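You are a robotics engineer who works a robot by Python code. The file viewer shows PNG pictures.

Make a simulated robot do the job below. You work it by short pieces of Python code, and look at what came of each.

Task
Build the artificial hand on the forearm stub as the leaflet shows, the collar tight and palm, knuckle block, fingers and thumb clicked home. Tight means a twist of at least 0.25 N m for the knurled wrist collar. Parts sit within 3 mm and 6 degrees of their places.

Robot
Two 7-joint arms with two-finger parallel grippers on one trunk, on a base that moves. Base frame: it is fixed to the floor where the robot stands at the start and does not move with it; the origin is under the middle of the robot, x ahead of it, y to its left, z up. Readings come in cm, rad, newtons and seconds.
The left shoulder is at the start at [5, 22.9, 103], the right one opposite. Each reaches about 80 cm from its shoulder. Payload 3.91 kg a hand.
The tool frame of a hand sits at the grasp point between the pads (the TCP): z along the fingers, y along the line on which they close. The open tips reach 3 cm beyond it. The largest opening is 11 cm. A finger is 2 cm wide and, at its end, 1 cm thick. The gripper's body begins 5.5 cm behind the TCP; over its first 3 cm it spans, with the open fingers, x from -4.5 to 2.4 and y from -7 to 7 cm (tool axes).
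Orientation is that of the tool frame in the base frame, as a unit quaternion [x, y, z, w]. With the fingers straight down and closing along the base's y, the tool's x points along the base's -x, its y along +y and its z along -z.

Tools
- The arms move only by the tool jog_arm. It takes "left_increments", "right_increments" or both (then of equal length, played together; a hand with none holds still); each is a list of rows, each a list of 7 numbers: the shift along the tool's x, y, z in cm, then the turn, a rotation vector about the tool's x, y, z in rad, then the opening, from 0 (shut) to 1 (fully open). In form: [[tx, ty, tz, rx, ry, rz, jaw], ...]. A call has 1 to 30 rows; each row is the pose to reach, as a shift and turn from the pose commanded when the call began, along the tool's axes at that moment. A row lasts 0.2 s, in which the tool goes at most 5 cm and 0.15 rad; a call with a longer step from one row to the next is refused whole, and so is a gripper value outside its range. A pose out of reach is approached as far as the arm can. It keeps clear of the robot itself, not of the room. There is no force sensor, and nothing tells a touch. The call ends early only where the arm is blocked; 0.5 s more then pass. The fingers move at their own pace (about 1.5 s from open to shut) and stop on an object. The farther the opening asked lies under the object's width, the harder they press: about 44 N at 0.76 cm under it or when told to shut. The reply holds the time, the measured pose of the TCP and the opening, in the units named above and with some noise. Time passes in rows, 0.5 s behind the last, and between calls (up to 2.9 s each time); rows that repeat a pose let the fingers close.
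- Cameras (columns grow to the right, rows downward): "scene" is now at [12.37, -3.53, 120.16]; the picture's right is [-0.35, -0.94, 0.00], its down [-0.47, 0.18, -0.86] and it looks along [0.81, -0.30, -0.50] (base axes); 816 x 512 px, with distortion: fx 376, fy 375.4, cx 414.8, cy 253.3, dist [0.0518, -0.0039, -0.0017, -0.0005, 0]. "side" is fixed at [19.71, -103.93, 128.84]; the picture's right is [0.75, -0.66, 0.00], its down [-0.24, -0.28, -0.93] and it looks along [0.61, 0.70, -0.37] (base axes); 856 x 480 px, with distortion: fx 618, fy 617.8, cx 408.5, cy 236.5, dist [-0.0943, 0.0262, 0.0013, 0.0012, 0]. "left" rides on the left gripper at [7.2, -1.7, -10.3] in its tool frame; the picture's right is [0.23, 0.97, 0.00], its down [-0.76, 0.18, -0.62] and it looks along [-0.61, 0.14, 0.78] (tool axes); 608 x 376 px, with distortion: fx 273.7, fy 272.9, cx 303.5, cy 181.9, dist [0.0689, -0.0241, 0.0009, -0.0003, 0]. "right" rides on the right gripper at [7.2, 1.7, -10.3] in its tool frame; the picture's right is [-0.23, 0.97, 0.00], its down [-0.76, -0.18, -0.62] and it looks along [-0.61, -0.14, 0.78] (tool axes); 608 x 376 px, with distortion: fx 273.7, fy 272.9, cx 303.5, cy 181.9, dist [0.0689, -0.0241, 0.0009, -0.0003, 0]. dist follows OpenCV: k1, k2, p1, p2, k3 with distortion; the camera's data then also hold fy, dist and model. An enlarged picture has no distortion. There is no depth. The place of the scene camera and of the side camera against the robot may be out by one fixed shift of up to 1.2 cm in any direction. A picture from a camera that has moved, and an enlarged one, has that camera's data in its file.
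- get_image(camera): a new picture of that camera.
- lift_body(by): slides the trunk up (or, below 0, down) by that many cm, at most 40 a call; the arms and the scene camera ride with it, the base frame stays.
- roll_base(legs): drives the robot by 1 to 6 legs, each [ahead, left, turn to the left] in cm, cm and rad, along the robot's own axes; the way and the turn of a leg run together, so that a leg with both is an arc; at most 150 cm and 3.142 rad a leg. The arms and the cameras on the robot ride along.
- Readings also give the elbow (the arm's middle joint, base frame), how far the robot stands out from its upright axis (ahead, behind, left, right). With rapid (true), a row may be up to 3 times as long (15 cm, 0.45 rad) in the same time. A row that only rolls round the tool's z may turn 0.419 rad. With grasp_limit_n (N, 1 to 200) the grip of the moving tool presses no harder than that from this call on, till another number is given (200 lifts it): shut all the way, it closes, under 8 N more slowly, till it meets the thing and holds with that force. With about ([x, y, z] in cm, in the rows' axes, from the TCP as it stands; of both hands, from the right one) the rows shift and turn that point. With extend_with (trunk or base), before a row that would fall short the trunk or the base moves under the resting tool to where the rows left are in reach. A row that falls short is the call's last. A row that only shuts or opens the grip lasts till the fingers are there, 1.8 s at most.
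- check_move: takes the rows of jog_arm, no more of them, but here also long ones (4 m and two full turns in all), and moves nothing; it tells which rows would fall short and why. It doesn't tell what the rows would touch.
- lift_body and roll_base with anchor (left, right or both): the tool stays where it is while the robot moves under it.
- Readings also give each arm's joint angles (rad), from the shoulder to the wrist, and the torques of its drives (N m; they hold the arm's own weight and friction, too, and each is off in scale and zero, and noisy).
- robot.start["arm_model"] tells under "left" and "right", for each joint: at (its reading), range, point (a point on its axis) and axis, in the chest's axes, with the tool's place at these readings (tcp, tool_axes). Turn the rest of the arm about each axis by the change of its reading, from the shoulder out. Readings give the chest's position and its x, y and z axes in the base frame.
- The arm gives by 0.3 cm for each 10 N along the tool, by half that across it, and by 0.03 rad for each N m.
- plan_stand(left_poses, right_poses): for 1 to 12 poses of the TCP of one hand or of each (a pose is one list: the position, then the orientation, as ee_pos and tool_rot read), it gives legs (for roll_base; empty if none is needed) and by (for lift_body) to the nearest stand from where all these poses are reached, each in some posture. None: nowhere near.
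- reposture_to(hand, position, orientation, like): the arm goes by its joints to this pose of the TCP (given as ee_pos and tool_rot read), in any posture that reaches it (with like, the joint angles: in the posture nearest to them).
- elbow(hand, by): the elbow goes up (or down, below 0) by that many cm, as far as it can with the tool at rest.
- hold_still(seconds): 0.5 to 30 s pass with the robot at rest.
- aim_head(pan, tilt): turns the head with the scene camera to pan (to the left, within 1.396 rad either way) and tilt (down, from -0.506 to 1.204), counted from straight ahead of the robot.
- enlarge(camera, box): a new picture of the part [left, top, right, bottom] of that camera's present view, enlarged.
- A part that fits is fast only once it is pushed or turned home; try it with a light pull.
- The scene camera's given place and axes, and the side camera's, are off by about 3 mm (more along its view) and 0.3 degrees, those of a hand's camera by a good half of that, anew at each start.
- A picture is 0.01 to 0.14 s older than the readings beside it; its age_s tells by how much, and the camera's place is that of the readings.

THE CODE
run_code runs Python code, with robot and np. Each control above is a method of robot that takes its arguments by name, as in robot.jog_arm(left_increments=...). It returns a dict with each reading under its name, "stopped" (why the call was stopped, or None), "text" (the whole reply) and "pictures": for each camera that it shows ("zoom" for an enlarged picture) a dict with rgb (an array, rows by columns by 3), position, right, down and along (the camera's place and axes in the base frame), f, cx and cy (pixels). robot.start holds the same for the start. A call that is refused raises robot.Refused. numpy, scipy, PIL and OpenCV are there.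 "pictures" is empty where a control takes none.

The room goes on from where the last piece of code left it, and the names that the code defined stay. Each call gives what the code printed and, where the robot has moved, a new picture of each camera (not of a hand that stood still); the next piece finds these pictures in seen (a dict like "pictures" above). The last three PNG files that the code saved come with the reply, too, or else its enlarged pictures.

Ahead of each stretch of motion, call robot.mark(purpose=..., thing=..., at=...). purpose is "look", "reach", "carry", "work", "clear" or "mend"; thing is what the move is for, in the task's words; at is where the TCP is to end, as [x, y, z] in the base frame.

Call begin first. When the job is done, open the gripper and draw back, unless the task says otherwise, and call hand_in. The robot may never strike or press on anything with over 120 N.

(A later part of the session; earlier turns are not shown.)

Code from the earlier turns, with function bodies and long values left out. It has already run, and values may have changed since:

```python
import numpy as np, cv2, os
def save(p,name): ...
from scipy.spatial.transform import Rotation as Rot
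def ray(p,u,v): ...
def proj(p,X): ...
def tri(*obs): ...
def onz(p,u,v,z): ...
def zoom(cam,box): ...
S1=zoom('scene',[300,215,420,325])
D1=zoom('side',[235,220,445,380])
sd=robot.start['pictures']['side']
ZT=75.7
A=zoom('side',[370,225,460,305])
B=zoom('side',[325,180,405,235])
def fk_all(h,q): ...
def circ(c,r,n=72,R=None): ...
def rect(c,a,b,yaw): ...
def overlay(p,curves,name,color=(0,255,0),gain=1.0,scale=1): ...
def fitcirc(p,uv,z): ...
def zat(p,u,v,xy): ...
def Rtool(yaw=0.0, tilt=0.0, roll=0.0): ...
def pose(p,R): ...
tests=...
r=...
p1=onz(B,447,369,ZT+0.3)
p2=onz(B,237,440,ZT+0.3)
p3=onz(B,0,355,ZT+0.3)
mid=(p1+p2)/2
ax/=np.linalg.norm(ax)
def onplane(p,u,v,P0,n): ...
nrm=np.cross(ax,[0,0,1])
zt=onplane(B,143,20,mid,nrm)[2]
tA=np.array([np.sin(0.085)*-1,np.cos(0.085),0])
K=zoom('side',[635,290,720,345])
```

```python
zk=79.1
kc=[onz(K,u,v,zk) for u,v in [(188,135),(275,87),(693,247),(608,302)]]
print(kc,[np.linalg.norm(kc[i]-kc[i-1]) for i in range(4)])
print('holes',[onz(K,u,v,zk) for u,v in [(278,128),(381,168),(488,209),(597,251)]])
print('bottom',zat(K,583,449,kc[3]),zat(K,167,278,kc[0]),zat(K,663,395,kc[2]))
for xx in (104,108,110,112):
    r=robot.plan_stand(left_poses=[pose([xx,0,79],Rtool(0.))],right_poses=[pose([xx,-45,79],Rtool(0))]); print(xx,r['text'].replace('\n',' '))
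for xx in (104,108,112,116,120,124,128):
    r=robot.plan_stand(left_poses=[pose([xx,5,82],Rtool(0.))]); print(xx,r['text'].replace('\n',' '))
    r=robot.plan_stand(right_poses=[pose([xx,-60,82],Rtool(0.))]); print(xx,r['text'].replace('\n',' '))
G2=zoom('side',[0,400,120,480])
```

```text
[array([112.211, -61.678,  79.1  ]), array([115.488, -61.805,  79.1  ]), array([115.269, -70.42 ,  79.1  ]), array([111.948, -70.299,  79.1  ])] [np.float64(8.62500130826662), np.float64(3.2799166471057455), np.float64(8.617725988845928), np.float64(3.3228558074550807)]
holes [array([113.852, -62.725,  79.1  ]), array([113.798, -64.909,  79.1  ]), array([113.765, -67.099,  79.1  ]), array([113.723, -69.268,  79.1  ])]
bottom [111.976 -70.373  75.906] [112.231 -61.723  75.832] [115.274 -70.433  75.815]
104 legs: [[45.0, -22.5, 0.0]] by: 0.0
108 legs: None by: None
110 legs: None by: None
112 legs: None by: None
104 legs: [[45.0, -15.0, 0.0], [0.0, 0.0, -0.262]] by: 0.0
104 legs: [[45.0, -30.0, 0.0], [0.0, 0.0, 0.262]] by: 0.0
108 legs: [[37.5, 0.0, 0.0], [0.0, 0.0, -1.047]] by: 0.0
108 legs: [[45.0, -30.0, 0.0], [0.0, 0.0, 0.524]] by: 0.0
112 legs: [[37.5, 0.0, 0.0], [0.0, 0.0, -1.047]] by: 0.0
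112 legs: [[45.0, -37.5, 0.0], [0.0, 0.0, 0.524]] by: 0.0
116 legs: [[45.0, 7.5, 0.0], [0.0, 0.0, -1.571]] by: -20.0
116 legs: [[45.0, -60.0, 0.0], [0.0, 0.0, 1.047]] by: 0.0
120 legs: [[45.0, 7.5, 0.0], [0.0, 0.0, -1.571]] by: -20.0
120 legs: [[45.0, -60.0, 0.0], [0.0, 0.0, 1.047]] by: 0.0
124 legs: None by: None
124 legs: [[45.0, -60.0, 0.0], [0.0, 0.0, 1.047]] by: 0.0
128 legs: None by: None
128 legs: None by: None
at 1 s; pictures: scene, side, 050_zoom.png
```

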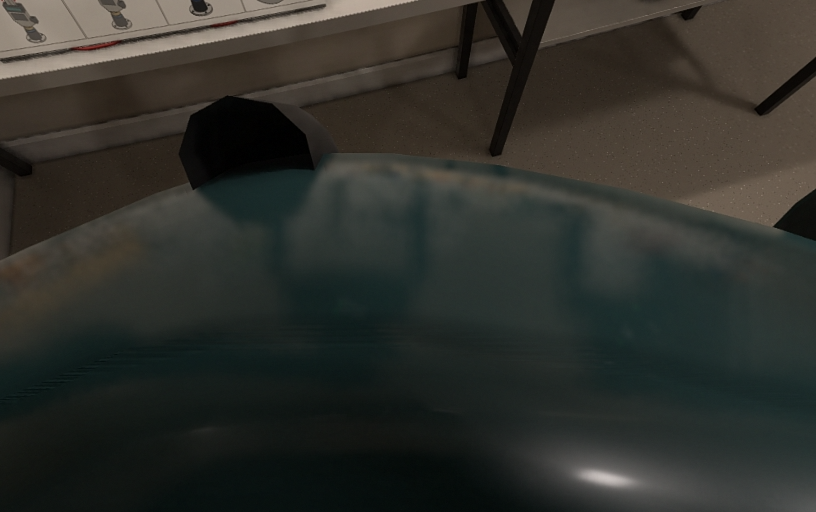

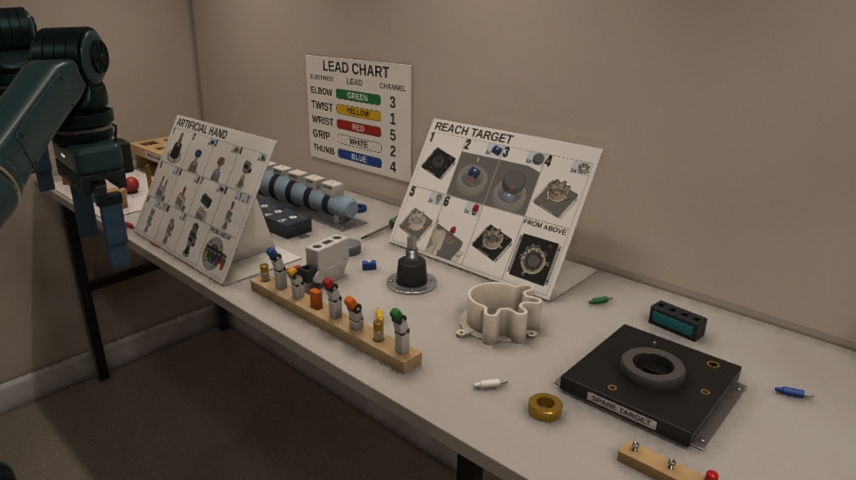

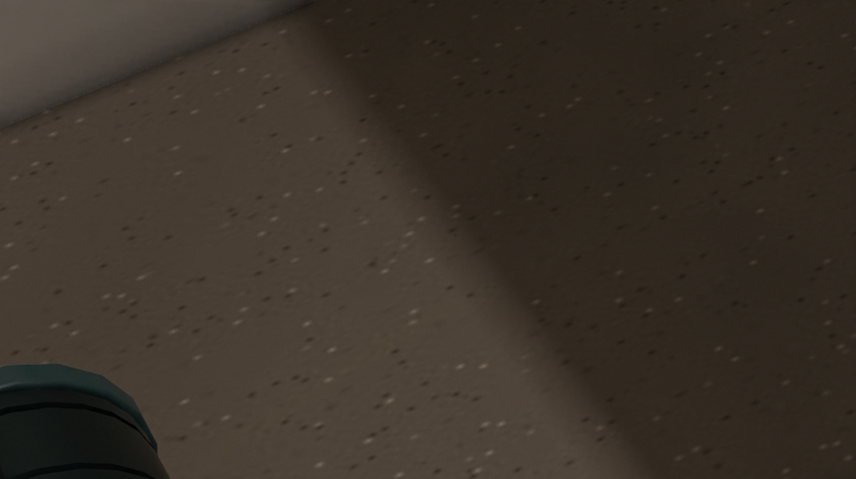

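```python
F1=zoom('side',[365,298,435,362])
F2=zoom('side',[310,272,380,336])
F3=zoom('side',[252,240,322,304])
```

```text
at 1 s; pictures: 052_zoom.png, 053_zoom.png, 054_zoom.png
```

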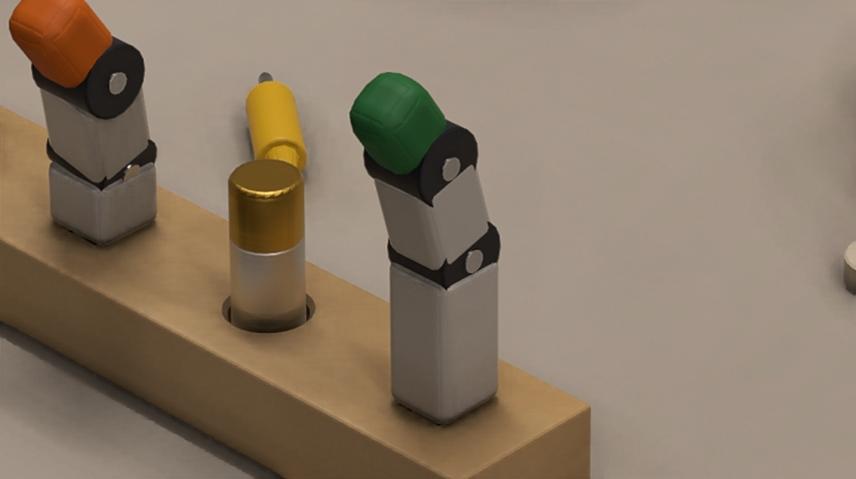

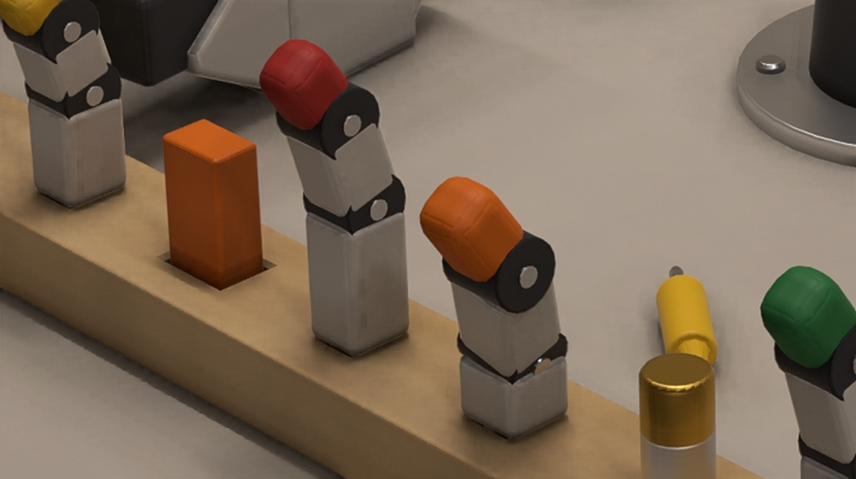

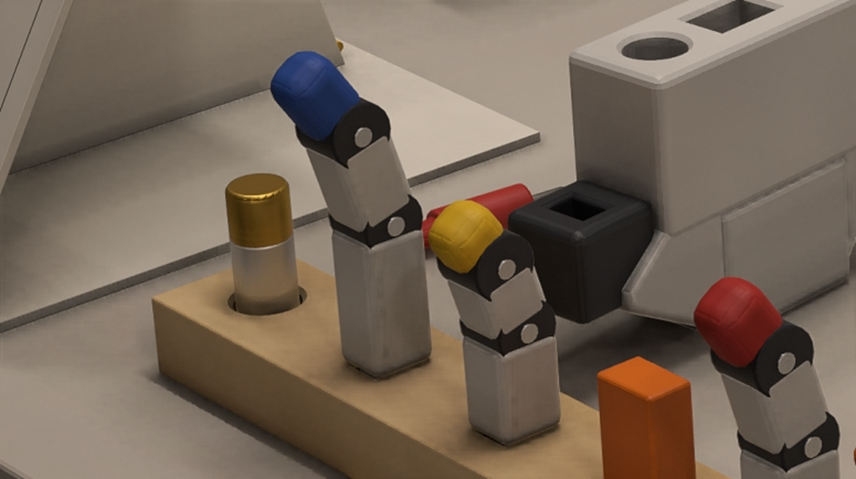

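```python
YT=0.087
ex=np.array([np.cos(YT),np.sin(YT),0]);ey=np.array([-np.sin(YT),np.cos(YT),0]);ez=np.array([0,0,1.])
ZR=77.75
def prof(name,p,base,pts,tip):
    b=[onz(p,u,v,ZR+0.05) for u,v in base]
    c=(b[0]+b[2])/2
    print(name,'centre',c,'w',np.linalg.norm(b[1]-b[0]),'d',np.linalg.norm(b[2]-b[1]))
    for k,(u,v) in pts.items():
        X=onplane(p,u,v,c-0.8*ey,ey)-c; print('   ',k,round(X@ex,2),round(X[2],2))
    for k,(u,v) in tip.items():
        X=onplane(p,u,v,c,ey)-c; print('   mid',k,round(X@ex,2),round(X[2],2))
prof('green',F1,[(389,399),(444,426),(500,394)],dict(h1=(474,261),h2=(451,168),topfront=(444,290),topback=(499,260),m_front_lo=(440,268),m_front_hi=(424,203)),dict(tip=(372,100)))
prof('red',F2,[(311,334),(355,360),(411,331)],dict(h1=(378,209),h2=(352,125),topfront=(353,235)),dict(tip=(284,68)))
prof('orange',F2,[(460,412),(510,440),(569,411)],dict(h1=(543,366),h2=(528,277),topfront=(510,386)),dict(tip=(443,206)))
prof('blue',F3,[(341,357),(381,381),(433,355)],dict(h1=(396,226),h2=(363,137),topfront=(374,250)),dict(tip=(293,78)))
prof('yellow',F3,[(467,423),(505,447),(562,422)],dict(h1=(529,332),h2=(506,268),topfront=(502,357)),dict(tip=(452,228)))
print('key',[onz(F2,u,v,80.96) for u,v in [(163,134),(204,119),(257,145),(216,162)]])
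print('pin',fitcirc(F1,[(230,178),(303,178),(266,160),(266,198),(243,192),(290,192)],80.9))
print('pin hole',fitcirc(F1,[(223,310),(315,310),(268,332),(240,327),(298,326)],ZR))
```

```text
green centre [ 72.403 -42.538  77.8  ] w 1.5157990933614924 d 1.6480679071602373
    h1 0.04 3.49
    h2 -0.61 5.88
    topfront -0.82 3.2
    topback 0.77 3.2
    m_front_lo -0.93 3.75
    m_front_hi -1.37 5.41
   mid tip -1.99 7.65
red centre [ 71.021 -27.009  77.8  ] w 1.635130455676576 d 1.7352666760231792
    h1 0.01 3.42
    h2 -0.61 5.73
    topfront -0.73 3.06
   mid tip -1.77 7.26
orange centre [ 71.508 -32.136  77.8  ] w 1.688915350374643 d 1.723053778949799
    h1 0.17 1.38
    h2 -0.17 3.7
    topfront -0.79 1.28
   mid tip -1.79 5.73
blue centre [ 69.667 -11.39   77.8  ] w 1.8156280968741076 d 1.7543625942097183
    h1 0.05 3.8
    h2 -0.68 6.4
    topfront -0.64 3.38
   mid tip -1.96 8.11
yellow centre [ 70.126 -16.57   77.8  ] w 1.6772498042843706 d 1.7378526313568334
    h1 0.04 2.68
    h2 -0.48 4.54
    topfront -0.78 2.32
   mid tip -1.35 5.62
key [array([ 69.813, -21.045,  80.96 ]), array([ 70.955, -21.017,  80.96 ]), array([ 71.13 , -22.951,  80.96 ]), array([ 69.945, -23.051,  80.96 ])]
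pin (array([ 71.9  , -37.448,  80.9  ]), np.float64(0.769798483182683), np.float64(0.04451447503358208))
pin hole (array([ 71.936, -37.394,  77.75 ]), np.float64(0.9784907865160716), np.float64(0.003982349619832237))
at 1 s; pictures: none, as the robot has not moved
```

```python
CMD={};JAW={'left':1.0,'right':1.0};LAST={'r':robot.start};LOG=[]
def sync(r,hands=('left','right')):
    for h in hands: CMD[h]=(np.array(r[h+'_ee_pos'],float),Rot.from_quat(r[h+'_tool_rot']))
def show(r,hands=('left','right')):
    LAST['r']=r
    print('t',r['clock'],'stopped',r['stopped'],'base',r['robot x, y, heading'],'chest',r['chest position'])
    for h in hands:
        p=np.array(r[h+'_ee_pos']);R=Rot.from_quat(r[h+'_tool_rot'])
        s=''
        if h in CMD: s=f"err {p-CMD[h][0]} rot {(R*CMD[h][1].inv()).as_rotvec()}"
        print(h,p,'open',r[h+'_opening'],s)
        print('   q',np.array(r[h+'_joint angles']),'tau',np.array(r[h+'_joint torques']),'elbow',r[h+'_elbow'])
robot.mark(purpose='reach',thing='blue ring',at=[110,18.9,79])
r=robot.aim_head(pan=0.1,tilt=0.72)
r=robot.lift_body(by=15)
r=robot.roll_base(legs=[[43,-11,0.0],[0,0,-0.58]])
sync(r);show(r)
print(r['stands out'])
```

```text
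t 10.4 stopped stopped in leg 2: the robot was blocked (the scanner: something stands in the base's way); the commanded pose is now the measured one base [42.56, -10.81, -0.083] chest [42.87, -11.12, 117.83]
left [ 77.87 -16.2  121.77] open 11.0 err [0. 0. 0.] rot [0. 0. 0.]
   q [ 1.902  0.138 -1.19   1.597 -1.203  1.965 -1.545] tau [11.96  1.42  5.95 -1.98 -0.03 -0.1  -0.13] elbow [78.96, 11.63, 128.5]
right [ 76.29 -45.76 119.83] open 11.0 err [0. 0. 0.] rot [0. 0. 0.]
   q [ 2.119  1.168 -1.515  1.911 -1.15   2.012 -2.295] tau [ 8.17 -3.93  4.76 -2.44 -0.04 -0.07  0.04] elbow [55.79, -62.95, 125.18]
[41.0, 29.5, 31.4, 57.0]
at 10 s; pictures: scene, right, left, side
```

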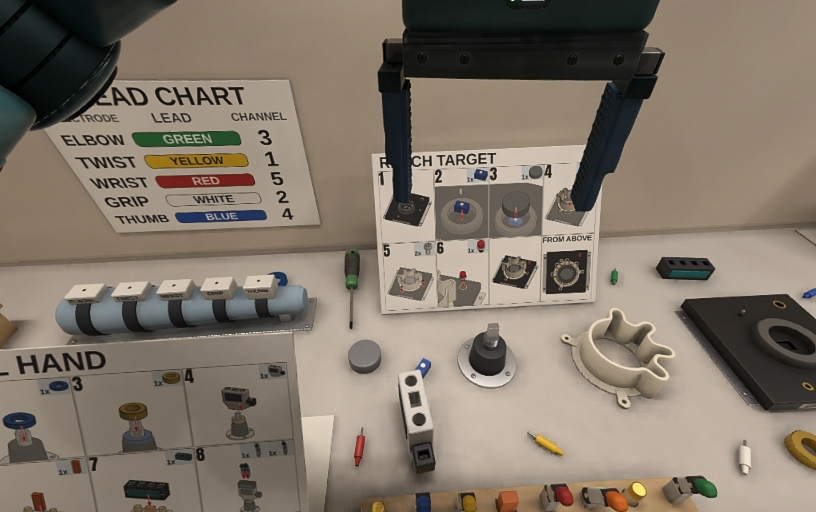

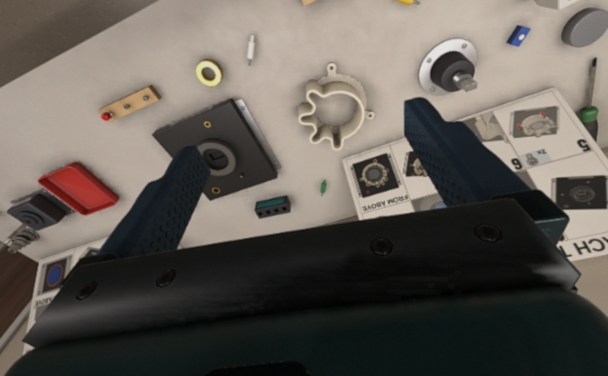

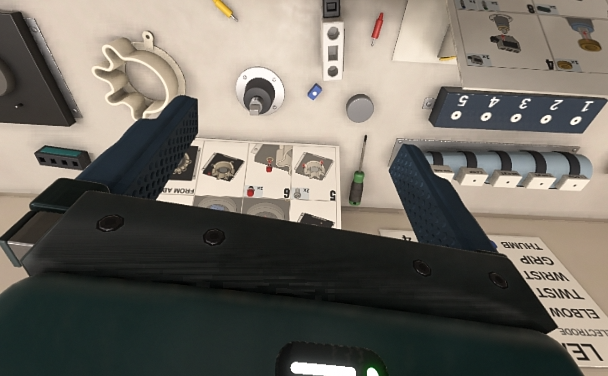

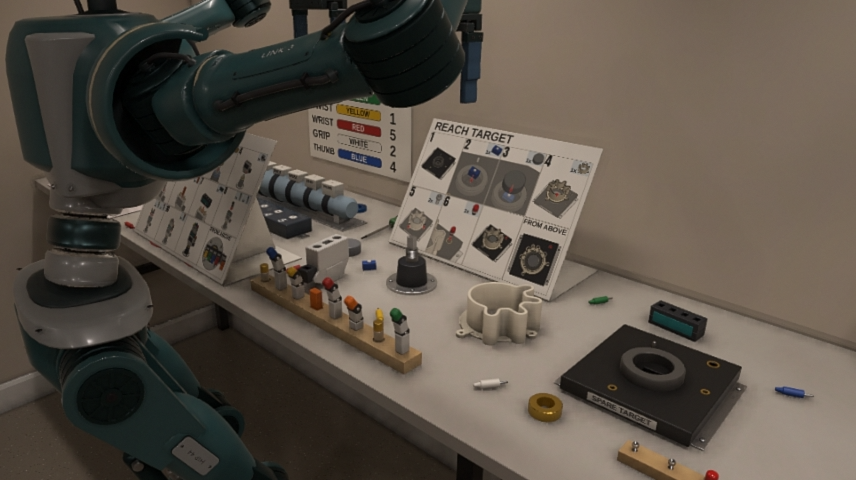

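```python
V1=dict(seen)
s1=seen['side']
c=np.array([42.6,-10.8,0]); n=c-s1['position']; n[2]=0; n/=np.linalg.norm(n); t=np.array([n[1],-n[0],0])
for nm,(u,v) in dict(hipF=(152,315),hipB=(14,300),thighF=(180,372),knee=(250,455),knee2=(288,475),waistF=(120,235),waistB=(48,235),shin=(124,460)).items():
    X=onplane(s1,u,v,c,n); X2=onplane(s1,u,v,c,np.array([0.083,0.9966,0])); print(nm,round((X-c)@t,1),X[2].round(1),X2)
for bx in (35,):
    pass
r=robot.plan_stand(left_poses=[pose([110,18.9,78.8],Rtool(0.1))]); print(r['text'])
r=robot.plan_stand(left_poses=[pose([110,18.9,78.8],Rtool(0.1)),pose([91.8,-22.9,84],Rtool(0))]); print(r['text'])
r=robot.plan_stand(right_poses=[pose([113.75,-66,79.5],Rtool(0))]); print(r['text'])
r=robot.plan_stand(right_poses=[pose([113.75,-66,79.5],Rtool(0,0.5))]); print(r['text'])
r=robot.plan_stand(left_poses=[pose([108,0,79],Rtool(0.))],right_poses=[pose([108,-45,79],Rtool(0))]); print(r['text'])
Z=zoom('side',[0,240,400,480])
```

```text
hipF 3.1 80.7 [ 45.78  -11.065  80.487]
hipB -15.6 87.8 [27.238 -9.521 88.859]
thighF 5.9 69.0 [ 48.632 -11.302  68.389]
knee 15.8 47.1 [ 58.948 -12.162  44.949]
knee2 22.7 39.3 [ 66.369 -12.78   35.821]
waistF 0.6 95.1 [ 43.185 -10.849  95.098]
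waistB -9.2 96.9 [ 33.494 -10.042  97.406]
shin -5.9 54.3 [ 36.73  -10.311  54.979]
legs: [[0.0, 7.5, 0.0], [0.0, 0.0, -1.047]]
by: -30.0
legs: [[0.0, 0.0, -0.524]]
by: -30.0
legs: [[7.5, -37.5, 0.0], [0.0, 0.0, 0.524]]
by: -20.0
legs: [[7.5, -22.5, 0.0], [0.0, 0.0, 0.262]]
by: -20.0
legs: [[7.5, -15.0, 0.0], [0.0, 0.0, 0.262]]
by: -20.0
at 10 s; pictures: scene, side, 064_zoom.png
```

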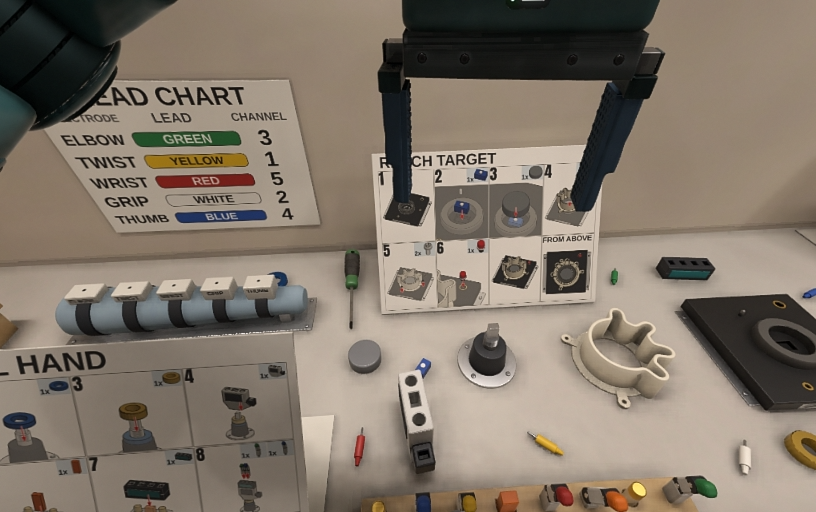

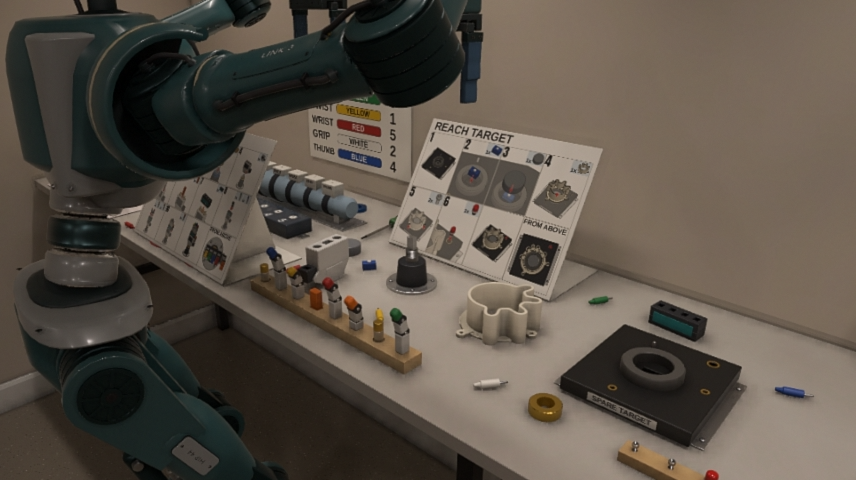

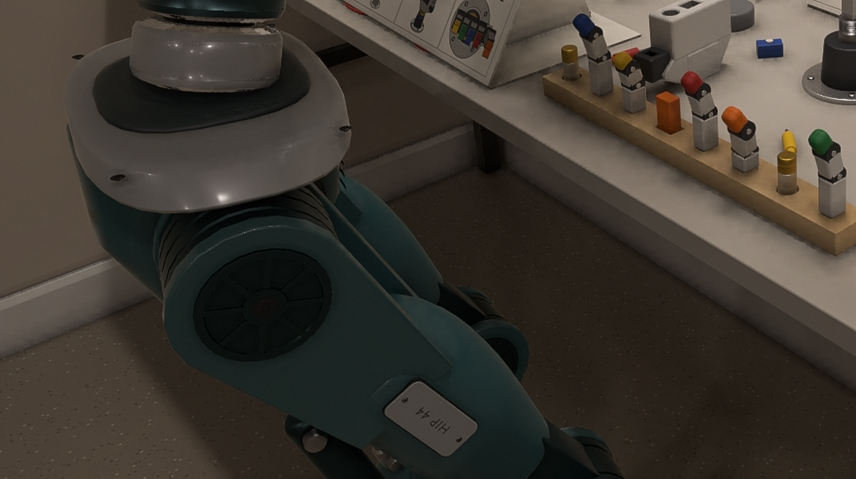

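```python
E_stub=zoom('scene',[425,310,561,395])
E_palm=zoom('scene',[330,365,500,480])
E_ring=zoom('scene',[220,250,356,335])
```

```text
at 10 s; pictures: 066_zoom.png, 067_zoom.png, 068_zoom.png
```

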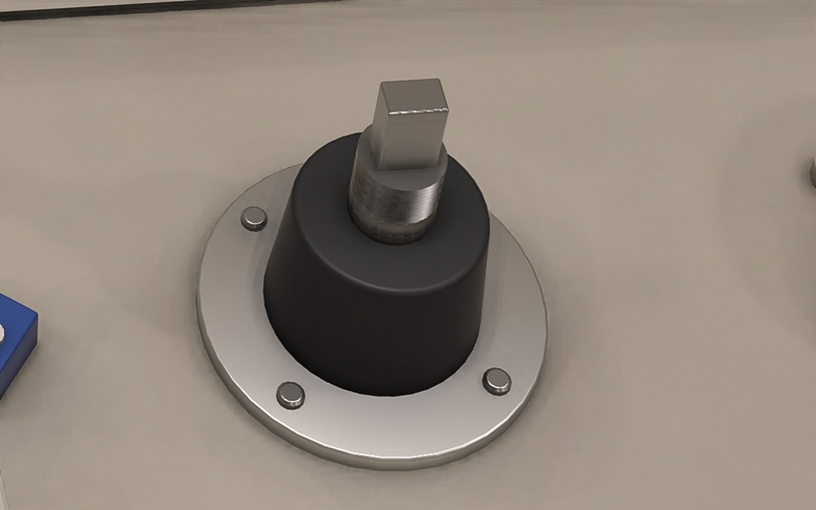

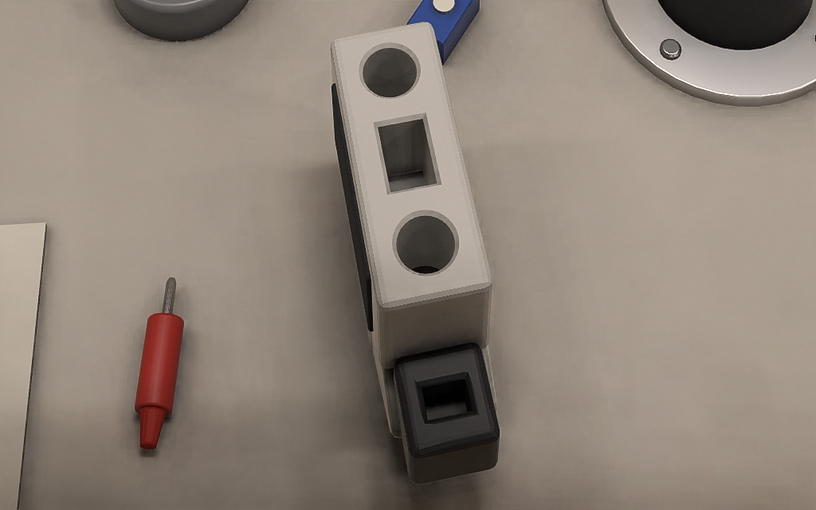

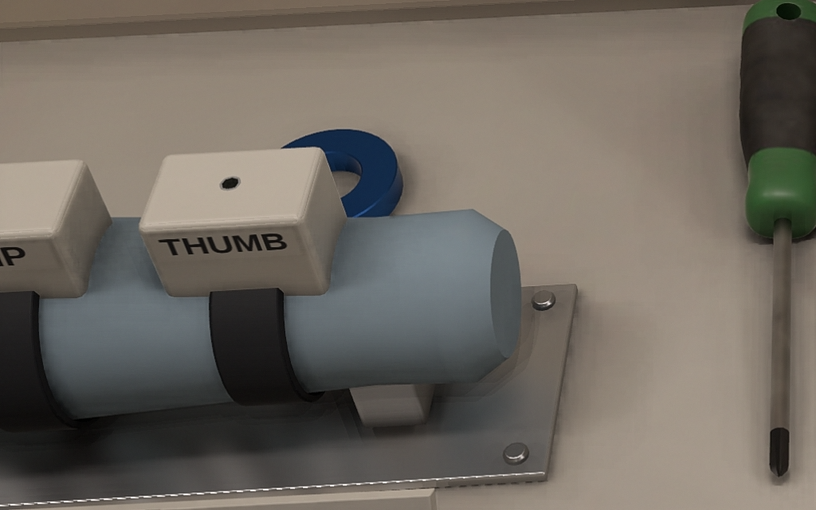

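```python
E_l1=zoom('scene',[0,360,310,512])
L_stub=zoom('left',[215,58,315,122])
L_palm=zoom('left',[270,0,405,85])
```

```text
at 10 s; pictures: 069_zoom.png, 070_zoom.png, 071_zoom.png
```

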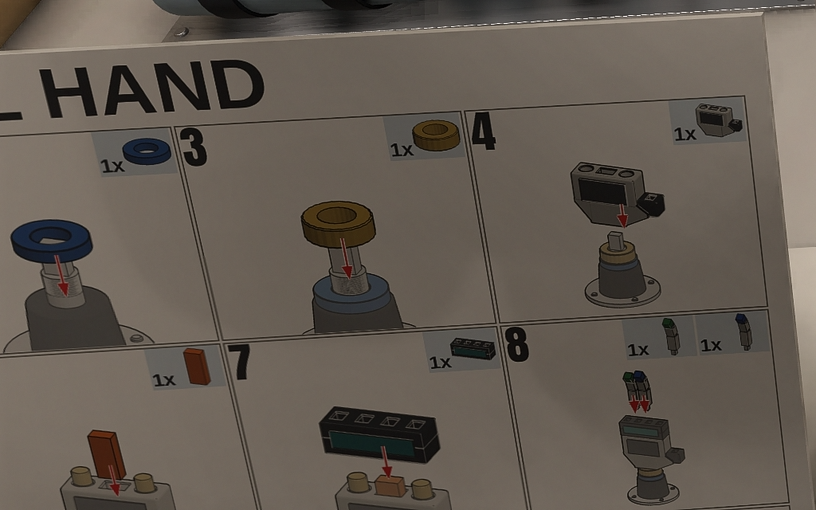

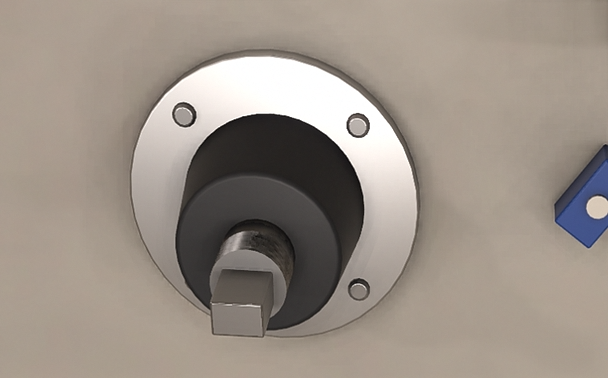

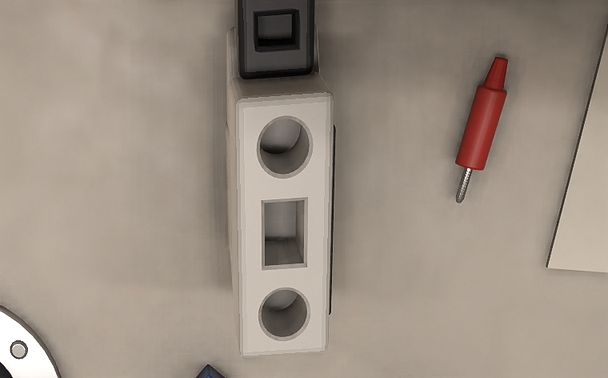

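```python
obs={
'scrFL':((A,283,329),(E_stub,290,393),(L_stub,357,126)),
'scrFR':((A,412,384),(E_stub,497,378),(L_stub,183,116)),
'scrBL':((E_stub,254,215),(L_stub,358,291)),
'tangFL':((A,381,68),(E_stub,387,114),(L_stub,262,307)),
'tangFR':((A,417,78),(E_stub,448,110),(L_stub,211,303)),
'tangBL':((A,401,60),(E_stub,381,81),(L_stub,264,337)),
'tangBR':((A,438,70),(E_stub,440,78),(L_stub,213,334)),
'pnear':((D1,364,78),(S1,285,160),(E_palm,426,242),(L_palm,285,147)),
'pfar':((D1,422,53),(S1,236,109),(E_palm,389,70),(L_palm,285,314)),
'pslot':((D1,394,66),(S1,260,134),(E_palm,407,153),(L_palm,284,233)),
'thumbsock':((F3,579,206),(E_palm,447,401),(L_palm,277,30)),
'thumbblk':((B,143,20),(E_ring,230,183)),
}
for k,o in obs.items():
    X,e=tri(*o); print(k,X,e)
print([onz(E_palm,u,v,83.6) for u,v in [(330,37),(433,20),(493,283),(381,307)]])
print(fitcirc(E_palm,[(392,243),(459,241),(425,209),(427,275)],83.6),fitcirc(E_palm,[(397,244),(455,243),(425,215),(427,273)],83.5))
print([onz(E_palm,u,v,83.6) for u,v in [(374,121),(427,113),(442,184),(387,193)]])
print([onz(E_palm,u,v,80.3) for u,v in [(415,381),(473,374),(480,418),(421,426)]])
print(fitcirc(E_ring,[(281,148),(310,133),(343,129),(380,138),(399,165),(396,190),(378,208)],76.7),fitcirc(E_ring,[(330,154),(350,156),(361,172),(354,190)],76.7))
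print(fitcirc(E_stub,[(199,290),(250,415),(390,459),(480,438),(547,335),(260,178),(520,232)],76.15))
print(fitcirc(L_stub,[(131,180),(270,55),(416,205),(300,337),(170,85),(380,105),(165,280),(385,295)],76.15))
```

```text
scrFL [ 89.054 -20.17   76.5  ] [0.23, 0.08, 0.28]
scrFR [ 89.568 -25.944  76.539] [0.26, 0.08, 0.28]
scrBL [ 95.687 -19.849  75.257] [0.06, 0.06]
tangFL [ 91.723 -22.021  85.543] [0.27, 0.09, 0.33]
tangFR [ 91.817 -23.575  85.628] [0.23, 0.1, 0.29]
tangBL [ 92.679 -21.943  85.586] [0.32, 0.08, 0.31]
tangBR [ 92.805 -23.495  85.642] [0.26, 0.1, 0.29]
pnear [ 78.376 -11.178  83.579] [0.17, 0.12, 0.15, 0.22]
pfar [83.867 -9.941 83.531] [0.23, 0.12, 0.14, 0.26]
pslot [ 81.128 -10.58   83.518] [0.18, 0.12, 0.14, 0.23]
thumbsock [ 75.289 -11.902  80.348] [0.14, 0.18, 0.26]
thumbblk [101.385  17.115  85.478] [0.07, 0.07]
[array([84.906, -8.147, 83.6  ]), array([ 85.582, -11.465,  83.6  ]), array([ 77.121, -13.25 ,  83.6  ]), array([ 76.383, -10.047,  83.6  ])]
(array([ 78.292, -11.295,  83.6  ]), np.float64(0.9806113414026688), np.float64(0.0022387656851924342)) (array([ 78.277, -11.311,  83.5  ]), np.float64(0.855746621748717), np.float64(0.004238630413409883))
[array([82.038, -9.661, 83.6  ]), array([ 82.334, -11.301,  83.6  ]), array([ 80.051, -11.774,  83.6  ]), array([ 79.741, -10.127,  83.6  ])]
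[array([ 75.675, -11.037,  80.3  ]), array([ 75.903, -12.747,  80.3  ]), array([ 74.688, -12.936,  80.3  ]), array([ 74.44 , -11.228,  80.3  ])]
(array([110.155,  19.103,  76.7  ]), np.float64(2.6133872585159312), np.float64(0.0679689659714966)) (array([110.236,  19.117,  76.7  ]), np.float64(1.2909230885962453), np.float64(0.028378008000671695))
(array([ 92.24, -22.89,  76.15]), np.float64(5.069074784406643), np.float64(0.26998946849874983))
(array([ 92.521, -22.902,  76.15 ]), np.float64(5.0032260101639086), np.float64(0.10639367149160073))
at 10 s; pictures: none, as the robot has not moved
```

```python
from scipy.ndimage import gaussian_filter1d
def gen(p0,R0,j0,keys,v=4.0,w=0.13,blend=2.0,nmin=3,n=None):
    """keys: list of (p,R,jaw); smooth path with rounded corners and eased ends. returns list of (p,R,jaw)"""
    P=[np.array(p0,float)];RV=[np.zeros(3)];J=[j0];Rs=[R0]
    for p,R,j in keys:
        P.append(np.array(p,float) if p is not None else P[-1]);Rs.append(R if R is not None else Rs[-1]);J.append(j if j is not None else J[-1])
    X=[];
    for i in range(1,len(P)):
        rv=(Rs[i-1].inv()*Rs[i]).as_rotvec()
        L=max(np.linalg.norm(P[i]-P[i-1])/v,np.linalg.norm(rv)/w,1e-2)
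        m=max(2,int(L*40))
        for t in np.arange(m)/m:
            X.append(np.r_[P[i-1]+(P[i]-P[i-1])*t,(R0.inv()*Rs[i-1]*Rot.from_rotvec(rv*t)).as_quat(canonical=True),J[i-1]+(J[i]-J[i-1])*t])
    X.append(np.r_[P[-1],(R0.inv()*Rs[-1]).as_quat(canonical=True),J[-1]])
    X=np.array(X)
    for i in range(1,len(X)):
        if X[i,3:7]@X[i-1,3:7]<0: X[i,3:7]*=-1
    sg=blend/v*40/2
    if len(keys)>1 and sg>0.5:
        k=int(4*sg)+1
        if k<len(X):
            Y=np.r_[2*X[0]-X[k:0:-1],X,2*X[-1]-X[-2:-k-2:-1]]
            X=gaussian_filter1d(Y,sg,axis=0)[k:-k]
    Lt=(len(X)-1)/40
    ramp=min(2.0,max(Lt,1.0))
    N=max(nmin,int(np.ceil(Lt+ramp))) if n is None else n
    tt=np.linspace(0,N,N*20+1); vel=np.minimum(1,np.minimum(tt,N-tt)/ramp); s=np.cumsum(vel); s=(s-s[0])/(s[-1]-s[0])
    out=[]
    for i in range(1,N+1):
        f=s[i*20]*(len(X)-1);a=min(int(f),len(X)-2);x=X[a]+(X[a+1]-X[a])*(f-a)
        out.append((x[:3],R0*Rot.from_quat(x[3:7]),float(np.clip(x[7],0,1))))
    out[-1]=(P[-1],Rs[-1],J[-1])
    return out
def rows_of(h,path):
    p0,R0=CMD[h]
    return [[float(x) for x in np.r_[R0.inv().apply(p-p0),(R0.inv()*R).as_rotvec(),j]] for p,R,j in path]
def play(paths,quiet=False,**kw):
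    N=max(len(v) for v in paths.values())
    paths={h:v+[v[-1]]*(N-len(v)) for h,v in paths.items()}
    nc=int(np.ceil(N/30)); cuts=[round(i*N/nc) for i in range(nc+1)]
    for a,b in zip(cuts,cuts[1:]):
        r=robot.jog_arm(**{h+'_increments':rows_of(h,v[a:b]) for h,v in paths.items()},**kw)
        LAST['r']=r; LOG.append({k:v for k,v in r.items() if k!='pictures'})
        if r['stopped']:
            print('STOPPED',r['stopped']); show(r,tuple(paths)); sync(r,tuple(paths))
            for h,v in paths.items(): JAW[h]=v[b-1][2]
            return r
        for h,v in paths.items(): CMD[h]=(v[b-1][0].copy(),v[b-1][1]);JAW[h]=v[b-1][2]
    if not quiet: show(r,tuple(paths))
    return r
def plan(h,keys,**k): return gen(*CMD[h],JAW[h],keys,**k)
def check(h,path):
    idx=np.unique(np.linspace(0,len(path)-1,min(30,len(path))).round().astype(int))
    r=robot.check_move(**{h+'_increments':rows_of(h,[path[i] for i in idx])}); print(h,len(path),'rows:',r['text']); return r
robot.mark(purpose='reach',thing='blue ring',at=[110.2,19.1,78.9])
r=robot.roll_base(legs=[[6.5,8,0]])
sync(r);show(r)
pa=plan('left',[([104,12,112],Rtool(0.087),0.75),([110.0,19.1,100],None,0.7)],blend=6)
check('left',pa)
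```

```text
t 12.0 stopped stopped in leg 1: the robot was blocked (the scanner: something stands in the base's way); the commanded pose is now the measured one base [42.56, -10.81, -0.083] chest [42.87, -11.12, 117.83]
left [ 77.87 -16.2  121.77] open 11.0 err [0. 0. 0.] rot [0. 0. 0.]
   q [ 1.902  0.138 -1.19   1.597 -1.203  1.965 -1.545] tau [11.93  1.15  6.11 -1.85  0.   -0.06 -0.17] elbow [78.96, 11.63, 128.5]
right [ 76.29 -45.77 119.83] open 11.0 err [0. 0. 0.] rot [0. 0. 0.]
   q [ 2.119  1.168 -1.515  1.911 -1.15   2.012 -2.295] tau [ 8.08 -3.97  4.88 -2.47 -0.02 -0.06  0.06] elbow [55.79, -62.95, 125.18]
left 16 rows: every row is in reach
at 12 s; pictures: scene, side
```

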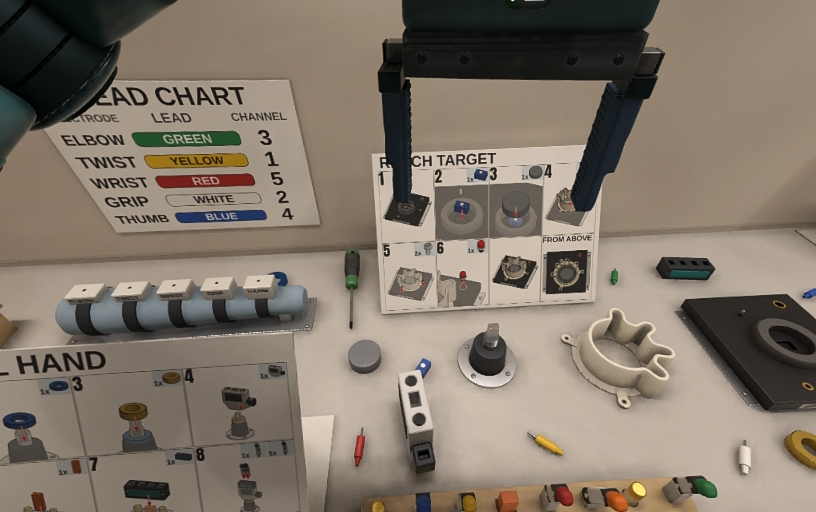

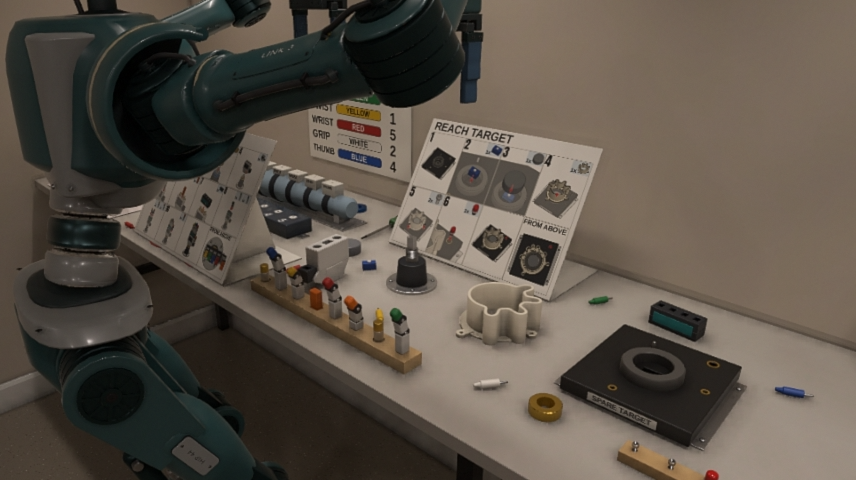

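```python
robot.mark(purpose='reach',thing='blue ring',at=[110.2,19.1,78.9])
r=robot.roll_base(legs=[[-1,9,0],[7.3,0,0]])
sync(r);show(r)
```

```text
t 15.6 stopped stopped in leg 1: the robot was blocked (the scanner: something stands in the base's way); the commanded pose is now the measured one base [42.92, -5.79, -0.081] chest [42.77, -5.99, 117.66]
left [ 77.75 -11.03 121.82] open 11.0 err [0. 0. 0.] rot [0. 0. 0.]
   q [ 1.902  0.138 -1.19   1.597 -1.203  1.965 -1.545] tau [11.71  1.42  6.07 -1.7  -0.05 -0.1  -0.16] elbow [79.05, 16.52, 128.67]
right [ 76.03 -40.48 119.79] open 11.0 err [0. 0. 0.] rot [0. 0. 0.]
   q [ 2.119  1.168 -1.515  1.911 -1.15   2.012 -2.295] tau [ 8.14 -3.77  4.89 -2.34 -0.05 -0.07  0.04] elbow [55.57, -57.84, 125.15]
at 16 s; pictures: scene, right, left, side
```

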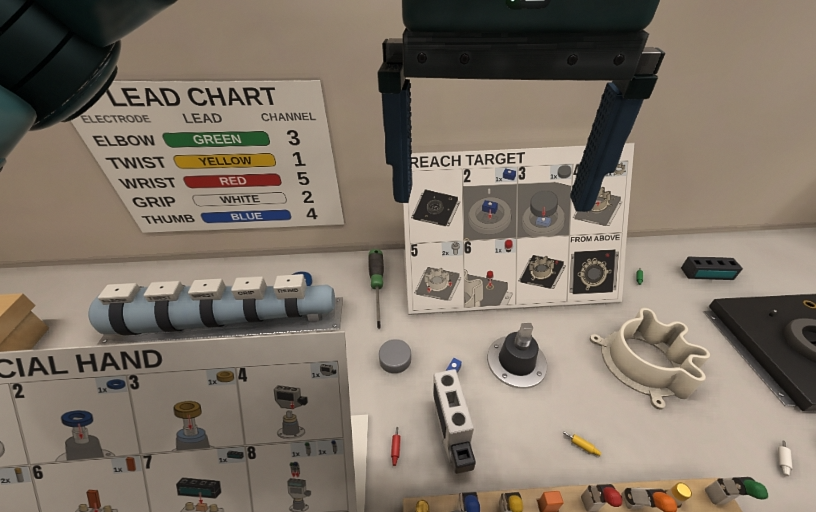

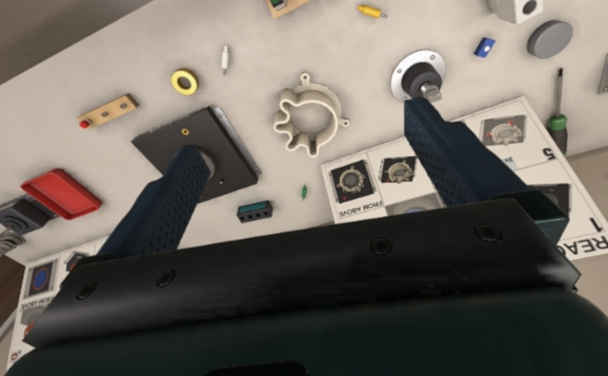

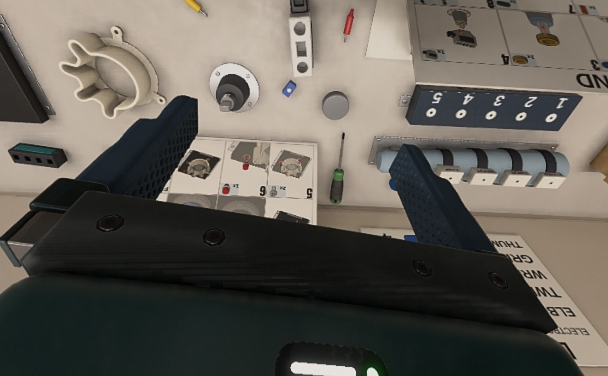

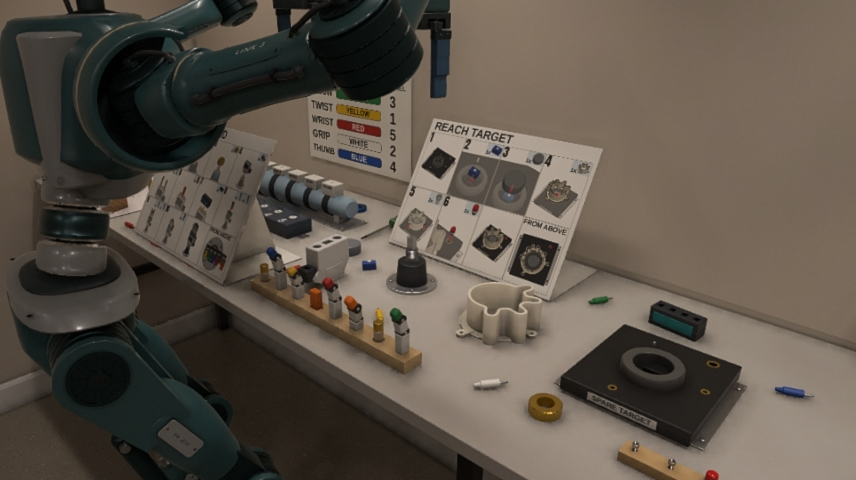

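```python
V2=dict(seen)
def stand(**a):
    r=robot.plan_stand(**a)
    if r['legs'] is None: return None
    x,y,th=LAST['r']['robot x, y, heading']
    for a_,l_,t_ in r['legs']:
        x+=a_*np.cos(th)-l_*np.sin(th);y+=a_*np.sin(th)+l_*np.cos(th);th+=t_
    return (round(x,1),round(y,1),round(th,2),'by',r['by'],'edge dist',round((61.7-0.085*y-x),1))
for z in (79,95,105,115,125):
    for xx in (108,112,116):
        print(z,xx,'L',stand(left_poses=[pose([xx,19,z],Rtool(0.1))]),'both',stand(left_poses=[pose([xx-4,10,z],Rtool(0.))],right_poses=[pose([xx-4,-35,z],Rtool(0))]))
s2=seen['side']
Z=zoom('side',[0,240,400,480])
```

```text
79 108 L (np.float64(42.9), np.float64(-5.8), -1.13, 'by', -30.0, 'edge dist', np.float64(19.3)) both (np.float64(49.2), np.float64(-21.3), 0.18, 'by', -20.0, 'edge dist', np.float64(14.3))
79 112 L (np.float64(43.5), np.float64(1.7), -1.13, 'by', -30.0, 'edge dist', np.float64(18.0)) both None
79 116 L (np.float64(43.5), np.float64(1.7), -1.13, 'by', -30.0, 'edge dist', np.float64(18.0)) both None
95 108 L (np.float64(42.9), np.float64(-5.8), -0.34, 'by', -10.0, 'edge dist', np.float64(19.3)) both (np.float64(49.2), np.float64(-21.3), 0.18, 'by', -10.0, 'edge dist', np.float64(14.3))
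95 112 L (np.float64(42.9), np.float64(-5.8), -0.34, 'by', -10.0, 'edge dist', np.float64(19.3)) both None
95 116 L (np.float64(36.7), np.float64(9.8), -1.13, 'by', -10.0, 'edge dist', np.float64(24.2)) both None
105 108 L (np.float64(42.9), np.float64(-5.8), -0.34, 'by', -10.0, 'edge dist', np.float64(19.3)) both (np.float64(49.2), np.float64(-21.3), 0.18, 'by', -10.0, 'edge dist', np.float64(14.3))
105 112 L (np.float64(36.7), np.float64(9.8), -1.13, 'by', -10.0, 'edge dist', np.float64(24.2)) both None
105 116 L None both None
115 108 L (np.float64(35.4), np.float64(-5.2), -1.13, 'by', 10.0, 'edge dist', np.float64(26.7)) both None
115 112 L (np.float64(35.4), np.float64(-5.2), -1.13, 'by', 10.0, 'edge dist', np.float64(26.7)) both None
115 116 L None both None
125 108 L (np.float64(35.4), np.float64(-5.2), -1.13, 'by', 10.0, 'edge dist', np.float64(26.7)) both None
125 112 L (np.float64(36.7), np.float64(9.8), -1.65, 'by', 10.0, 'edge dist', np.float64(24.2)) both None
125 116 L None both None
at 16 s; pictures: scene, side, 107_zoom.png
```

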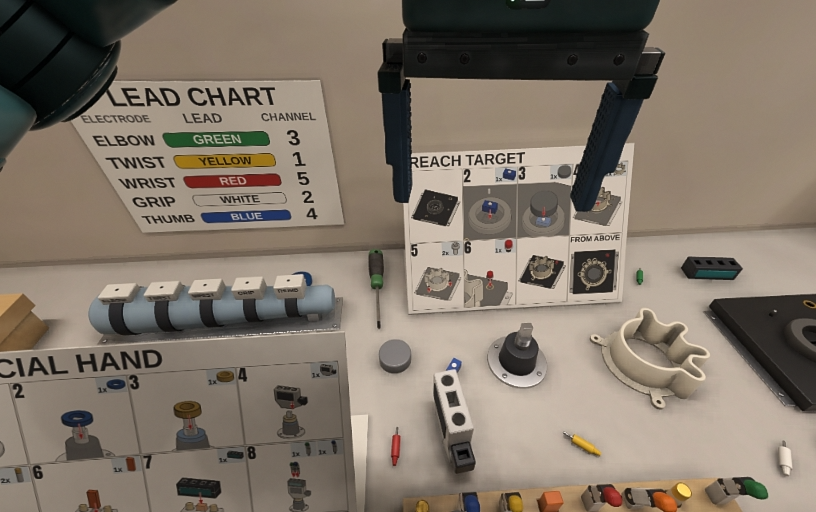

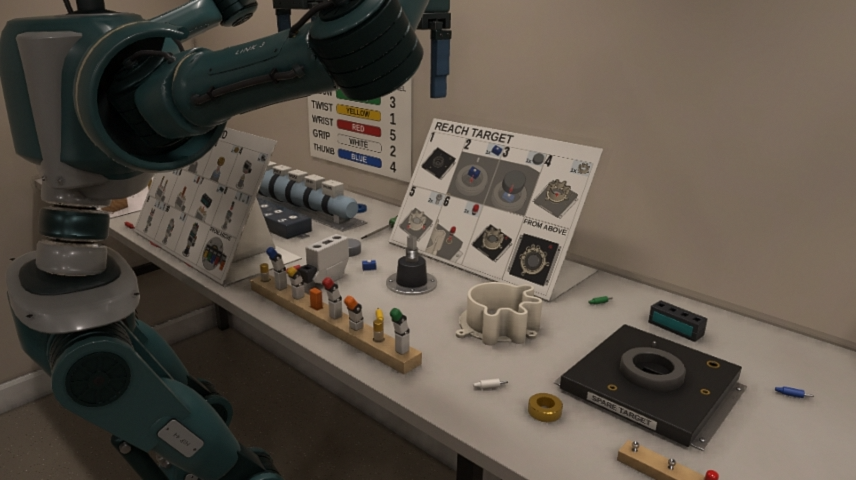

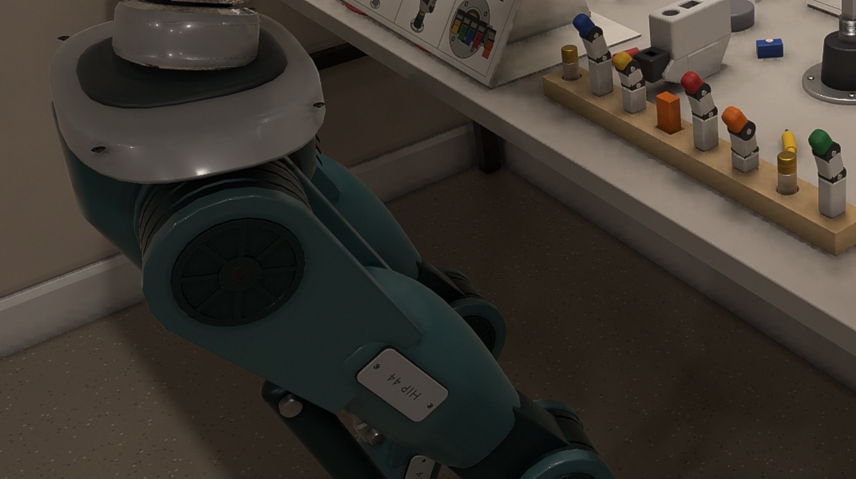

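```python
robot.mark(purpose='reach',thing='blue ring',at=[110.2,19.1,78.9])
r=robot.lift_body(by=-9)
r=robot.roll_base(legs=[[0,0,-0.36]])
sync(r);show(r)
```

```text
t 18.9 stopped None base [43.09, -5.59, -0.436] chest [42.81, -5.89, 109.0]
left [ 73.8  -22.86 112.82] open 11.0 err [0. 0. 0.] rot [0. 0. 0.]
   q [ 1.899  0.14  -1.192  1.602 -1.206  1.962 -1.543] tau [11.59  1.72  6.24 -1.69 -0.01 -0.14 -0.16] elbow [84.63, 2.64, 119.67]
right [ 61.91 -49.95 110.68] open 11.0 err [0. 0. 0.] rot [0. 0. 0.]
   q [ 2.112  1.171 -1.513  1.918 -1.155  2.007 -2.295] tau [ 8.5  -4.13  4.84 -2.62 -0.06  0.04  0.07] elbow [36.66, -59.06, 116.04]
at 19 s; pictures: scene, right, left, side
```

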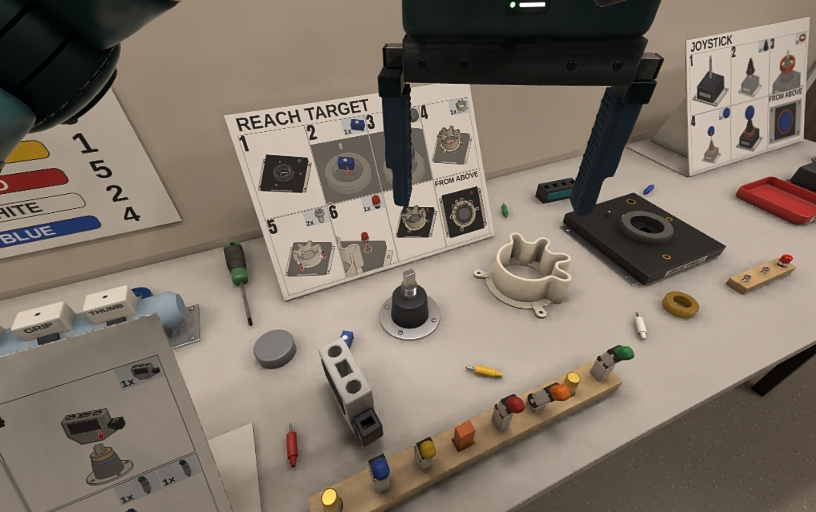

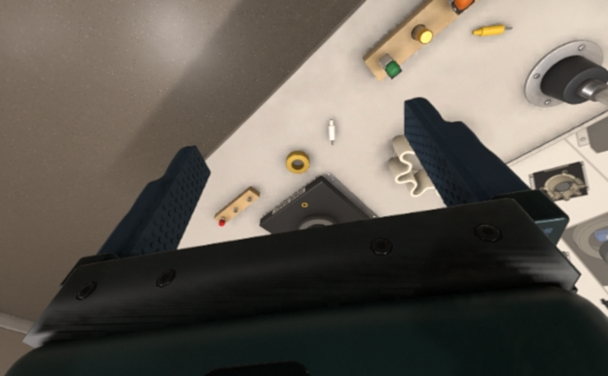

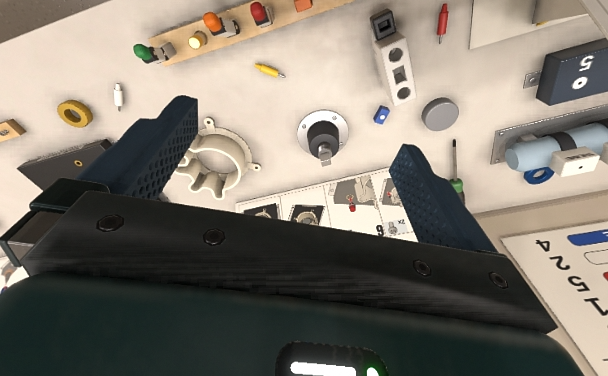

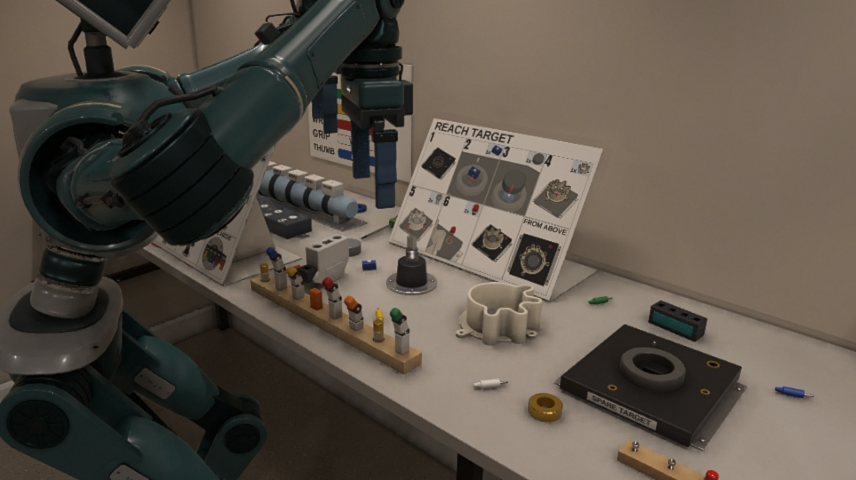

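```python
V3=dict(seen)
R3a=zoom('scene',[300,410,460,512]); R3b=zoom('scene',[440,365,590,459]); R3c=zoom('scene',[540,320,676,405])
robot.mark(purpose='reach',thing='blue ring',at=[110.2,19.1,78.9])
pa=plan('left',[([100,9,107],Rtool(0.0),0.78),([110.0,19.1,98],Rtool(0.087),0.7)],blend=8)
check('left',pa)
r=play({'left':pa})
```

```text
left 17 rows: every row is in reach
t 22.9 stopped None base [43.08, -5.59, -0.438] chest [42.78, -6.02, 108.93]
left [109.86  19.23  97.91] open 7.73 err [-0.14  0.13 -0.09] rot [-0.002 -0.002  0.003]
   q [ 1.841  1.105 -1.719  1.126 -1.501  1.703 -2.595] tau [11.33 -3.77  6.22 -0.9   0.1   0.03 -0.14] elbow [82.55, 30.74, 112.76]
at 23 s; pictures: scene, left, side, 112_zoom.png, 113_zoom.png, 114_zoom.png
```

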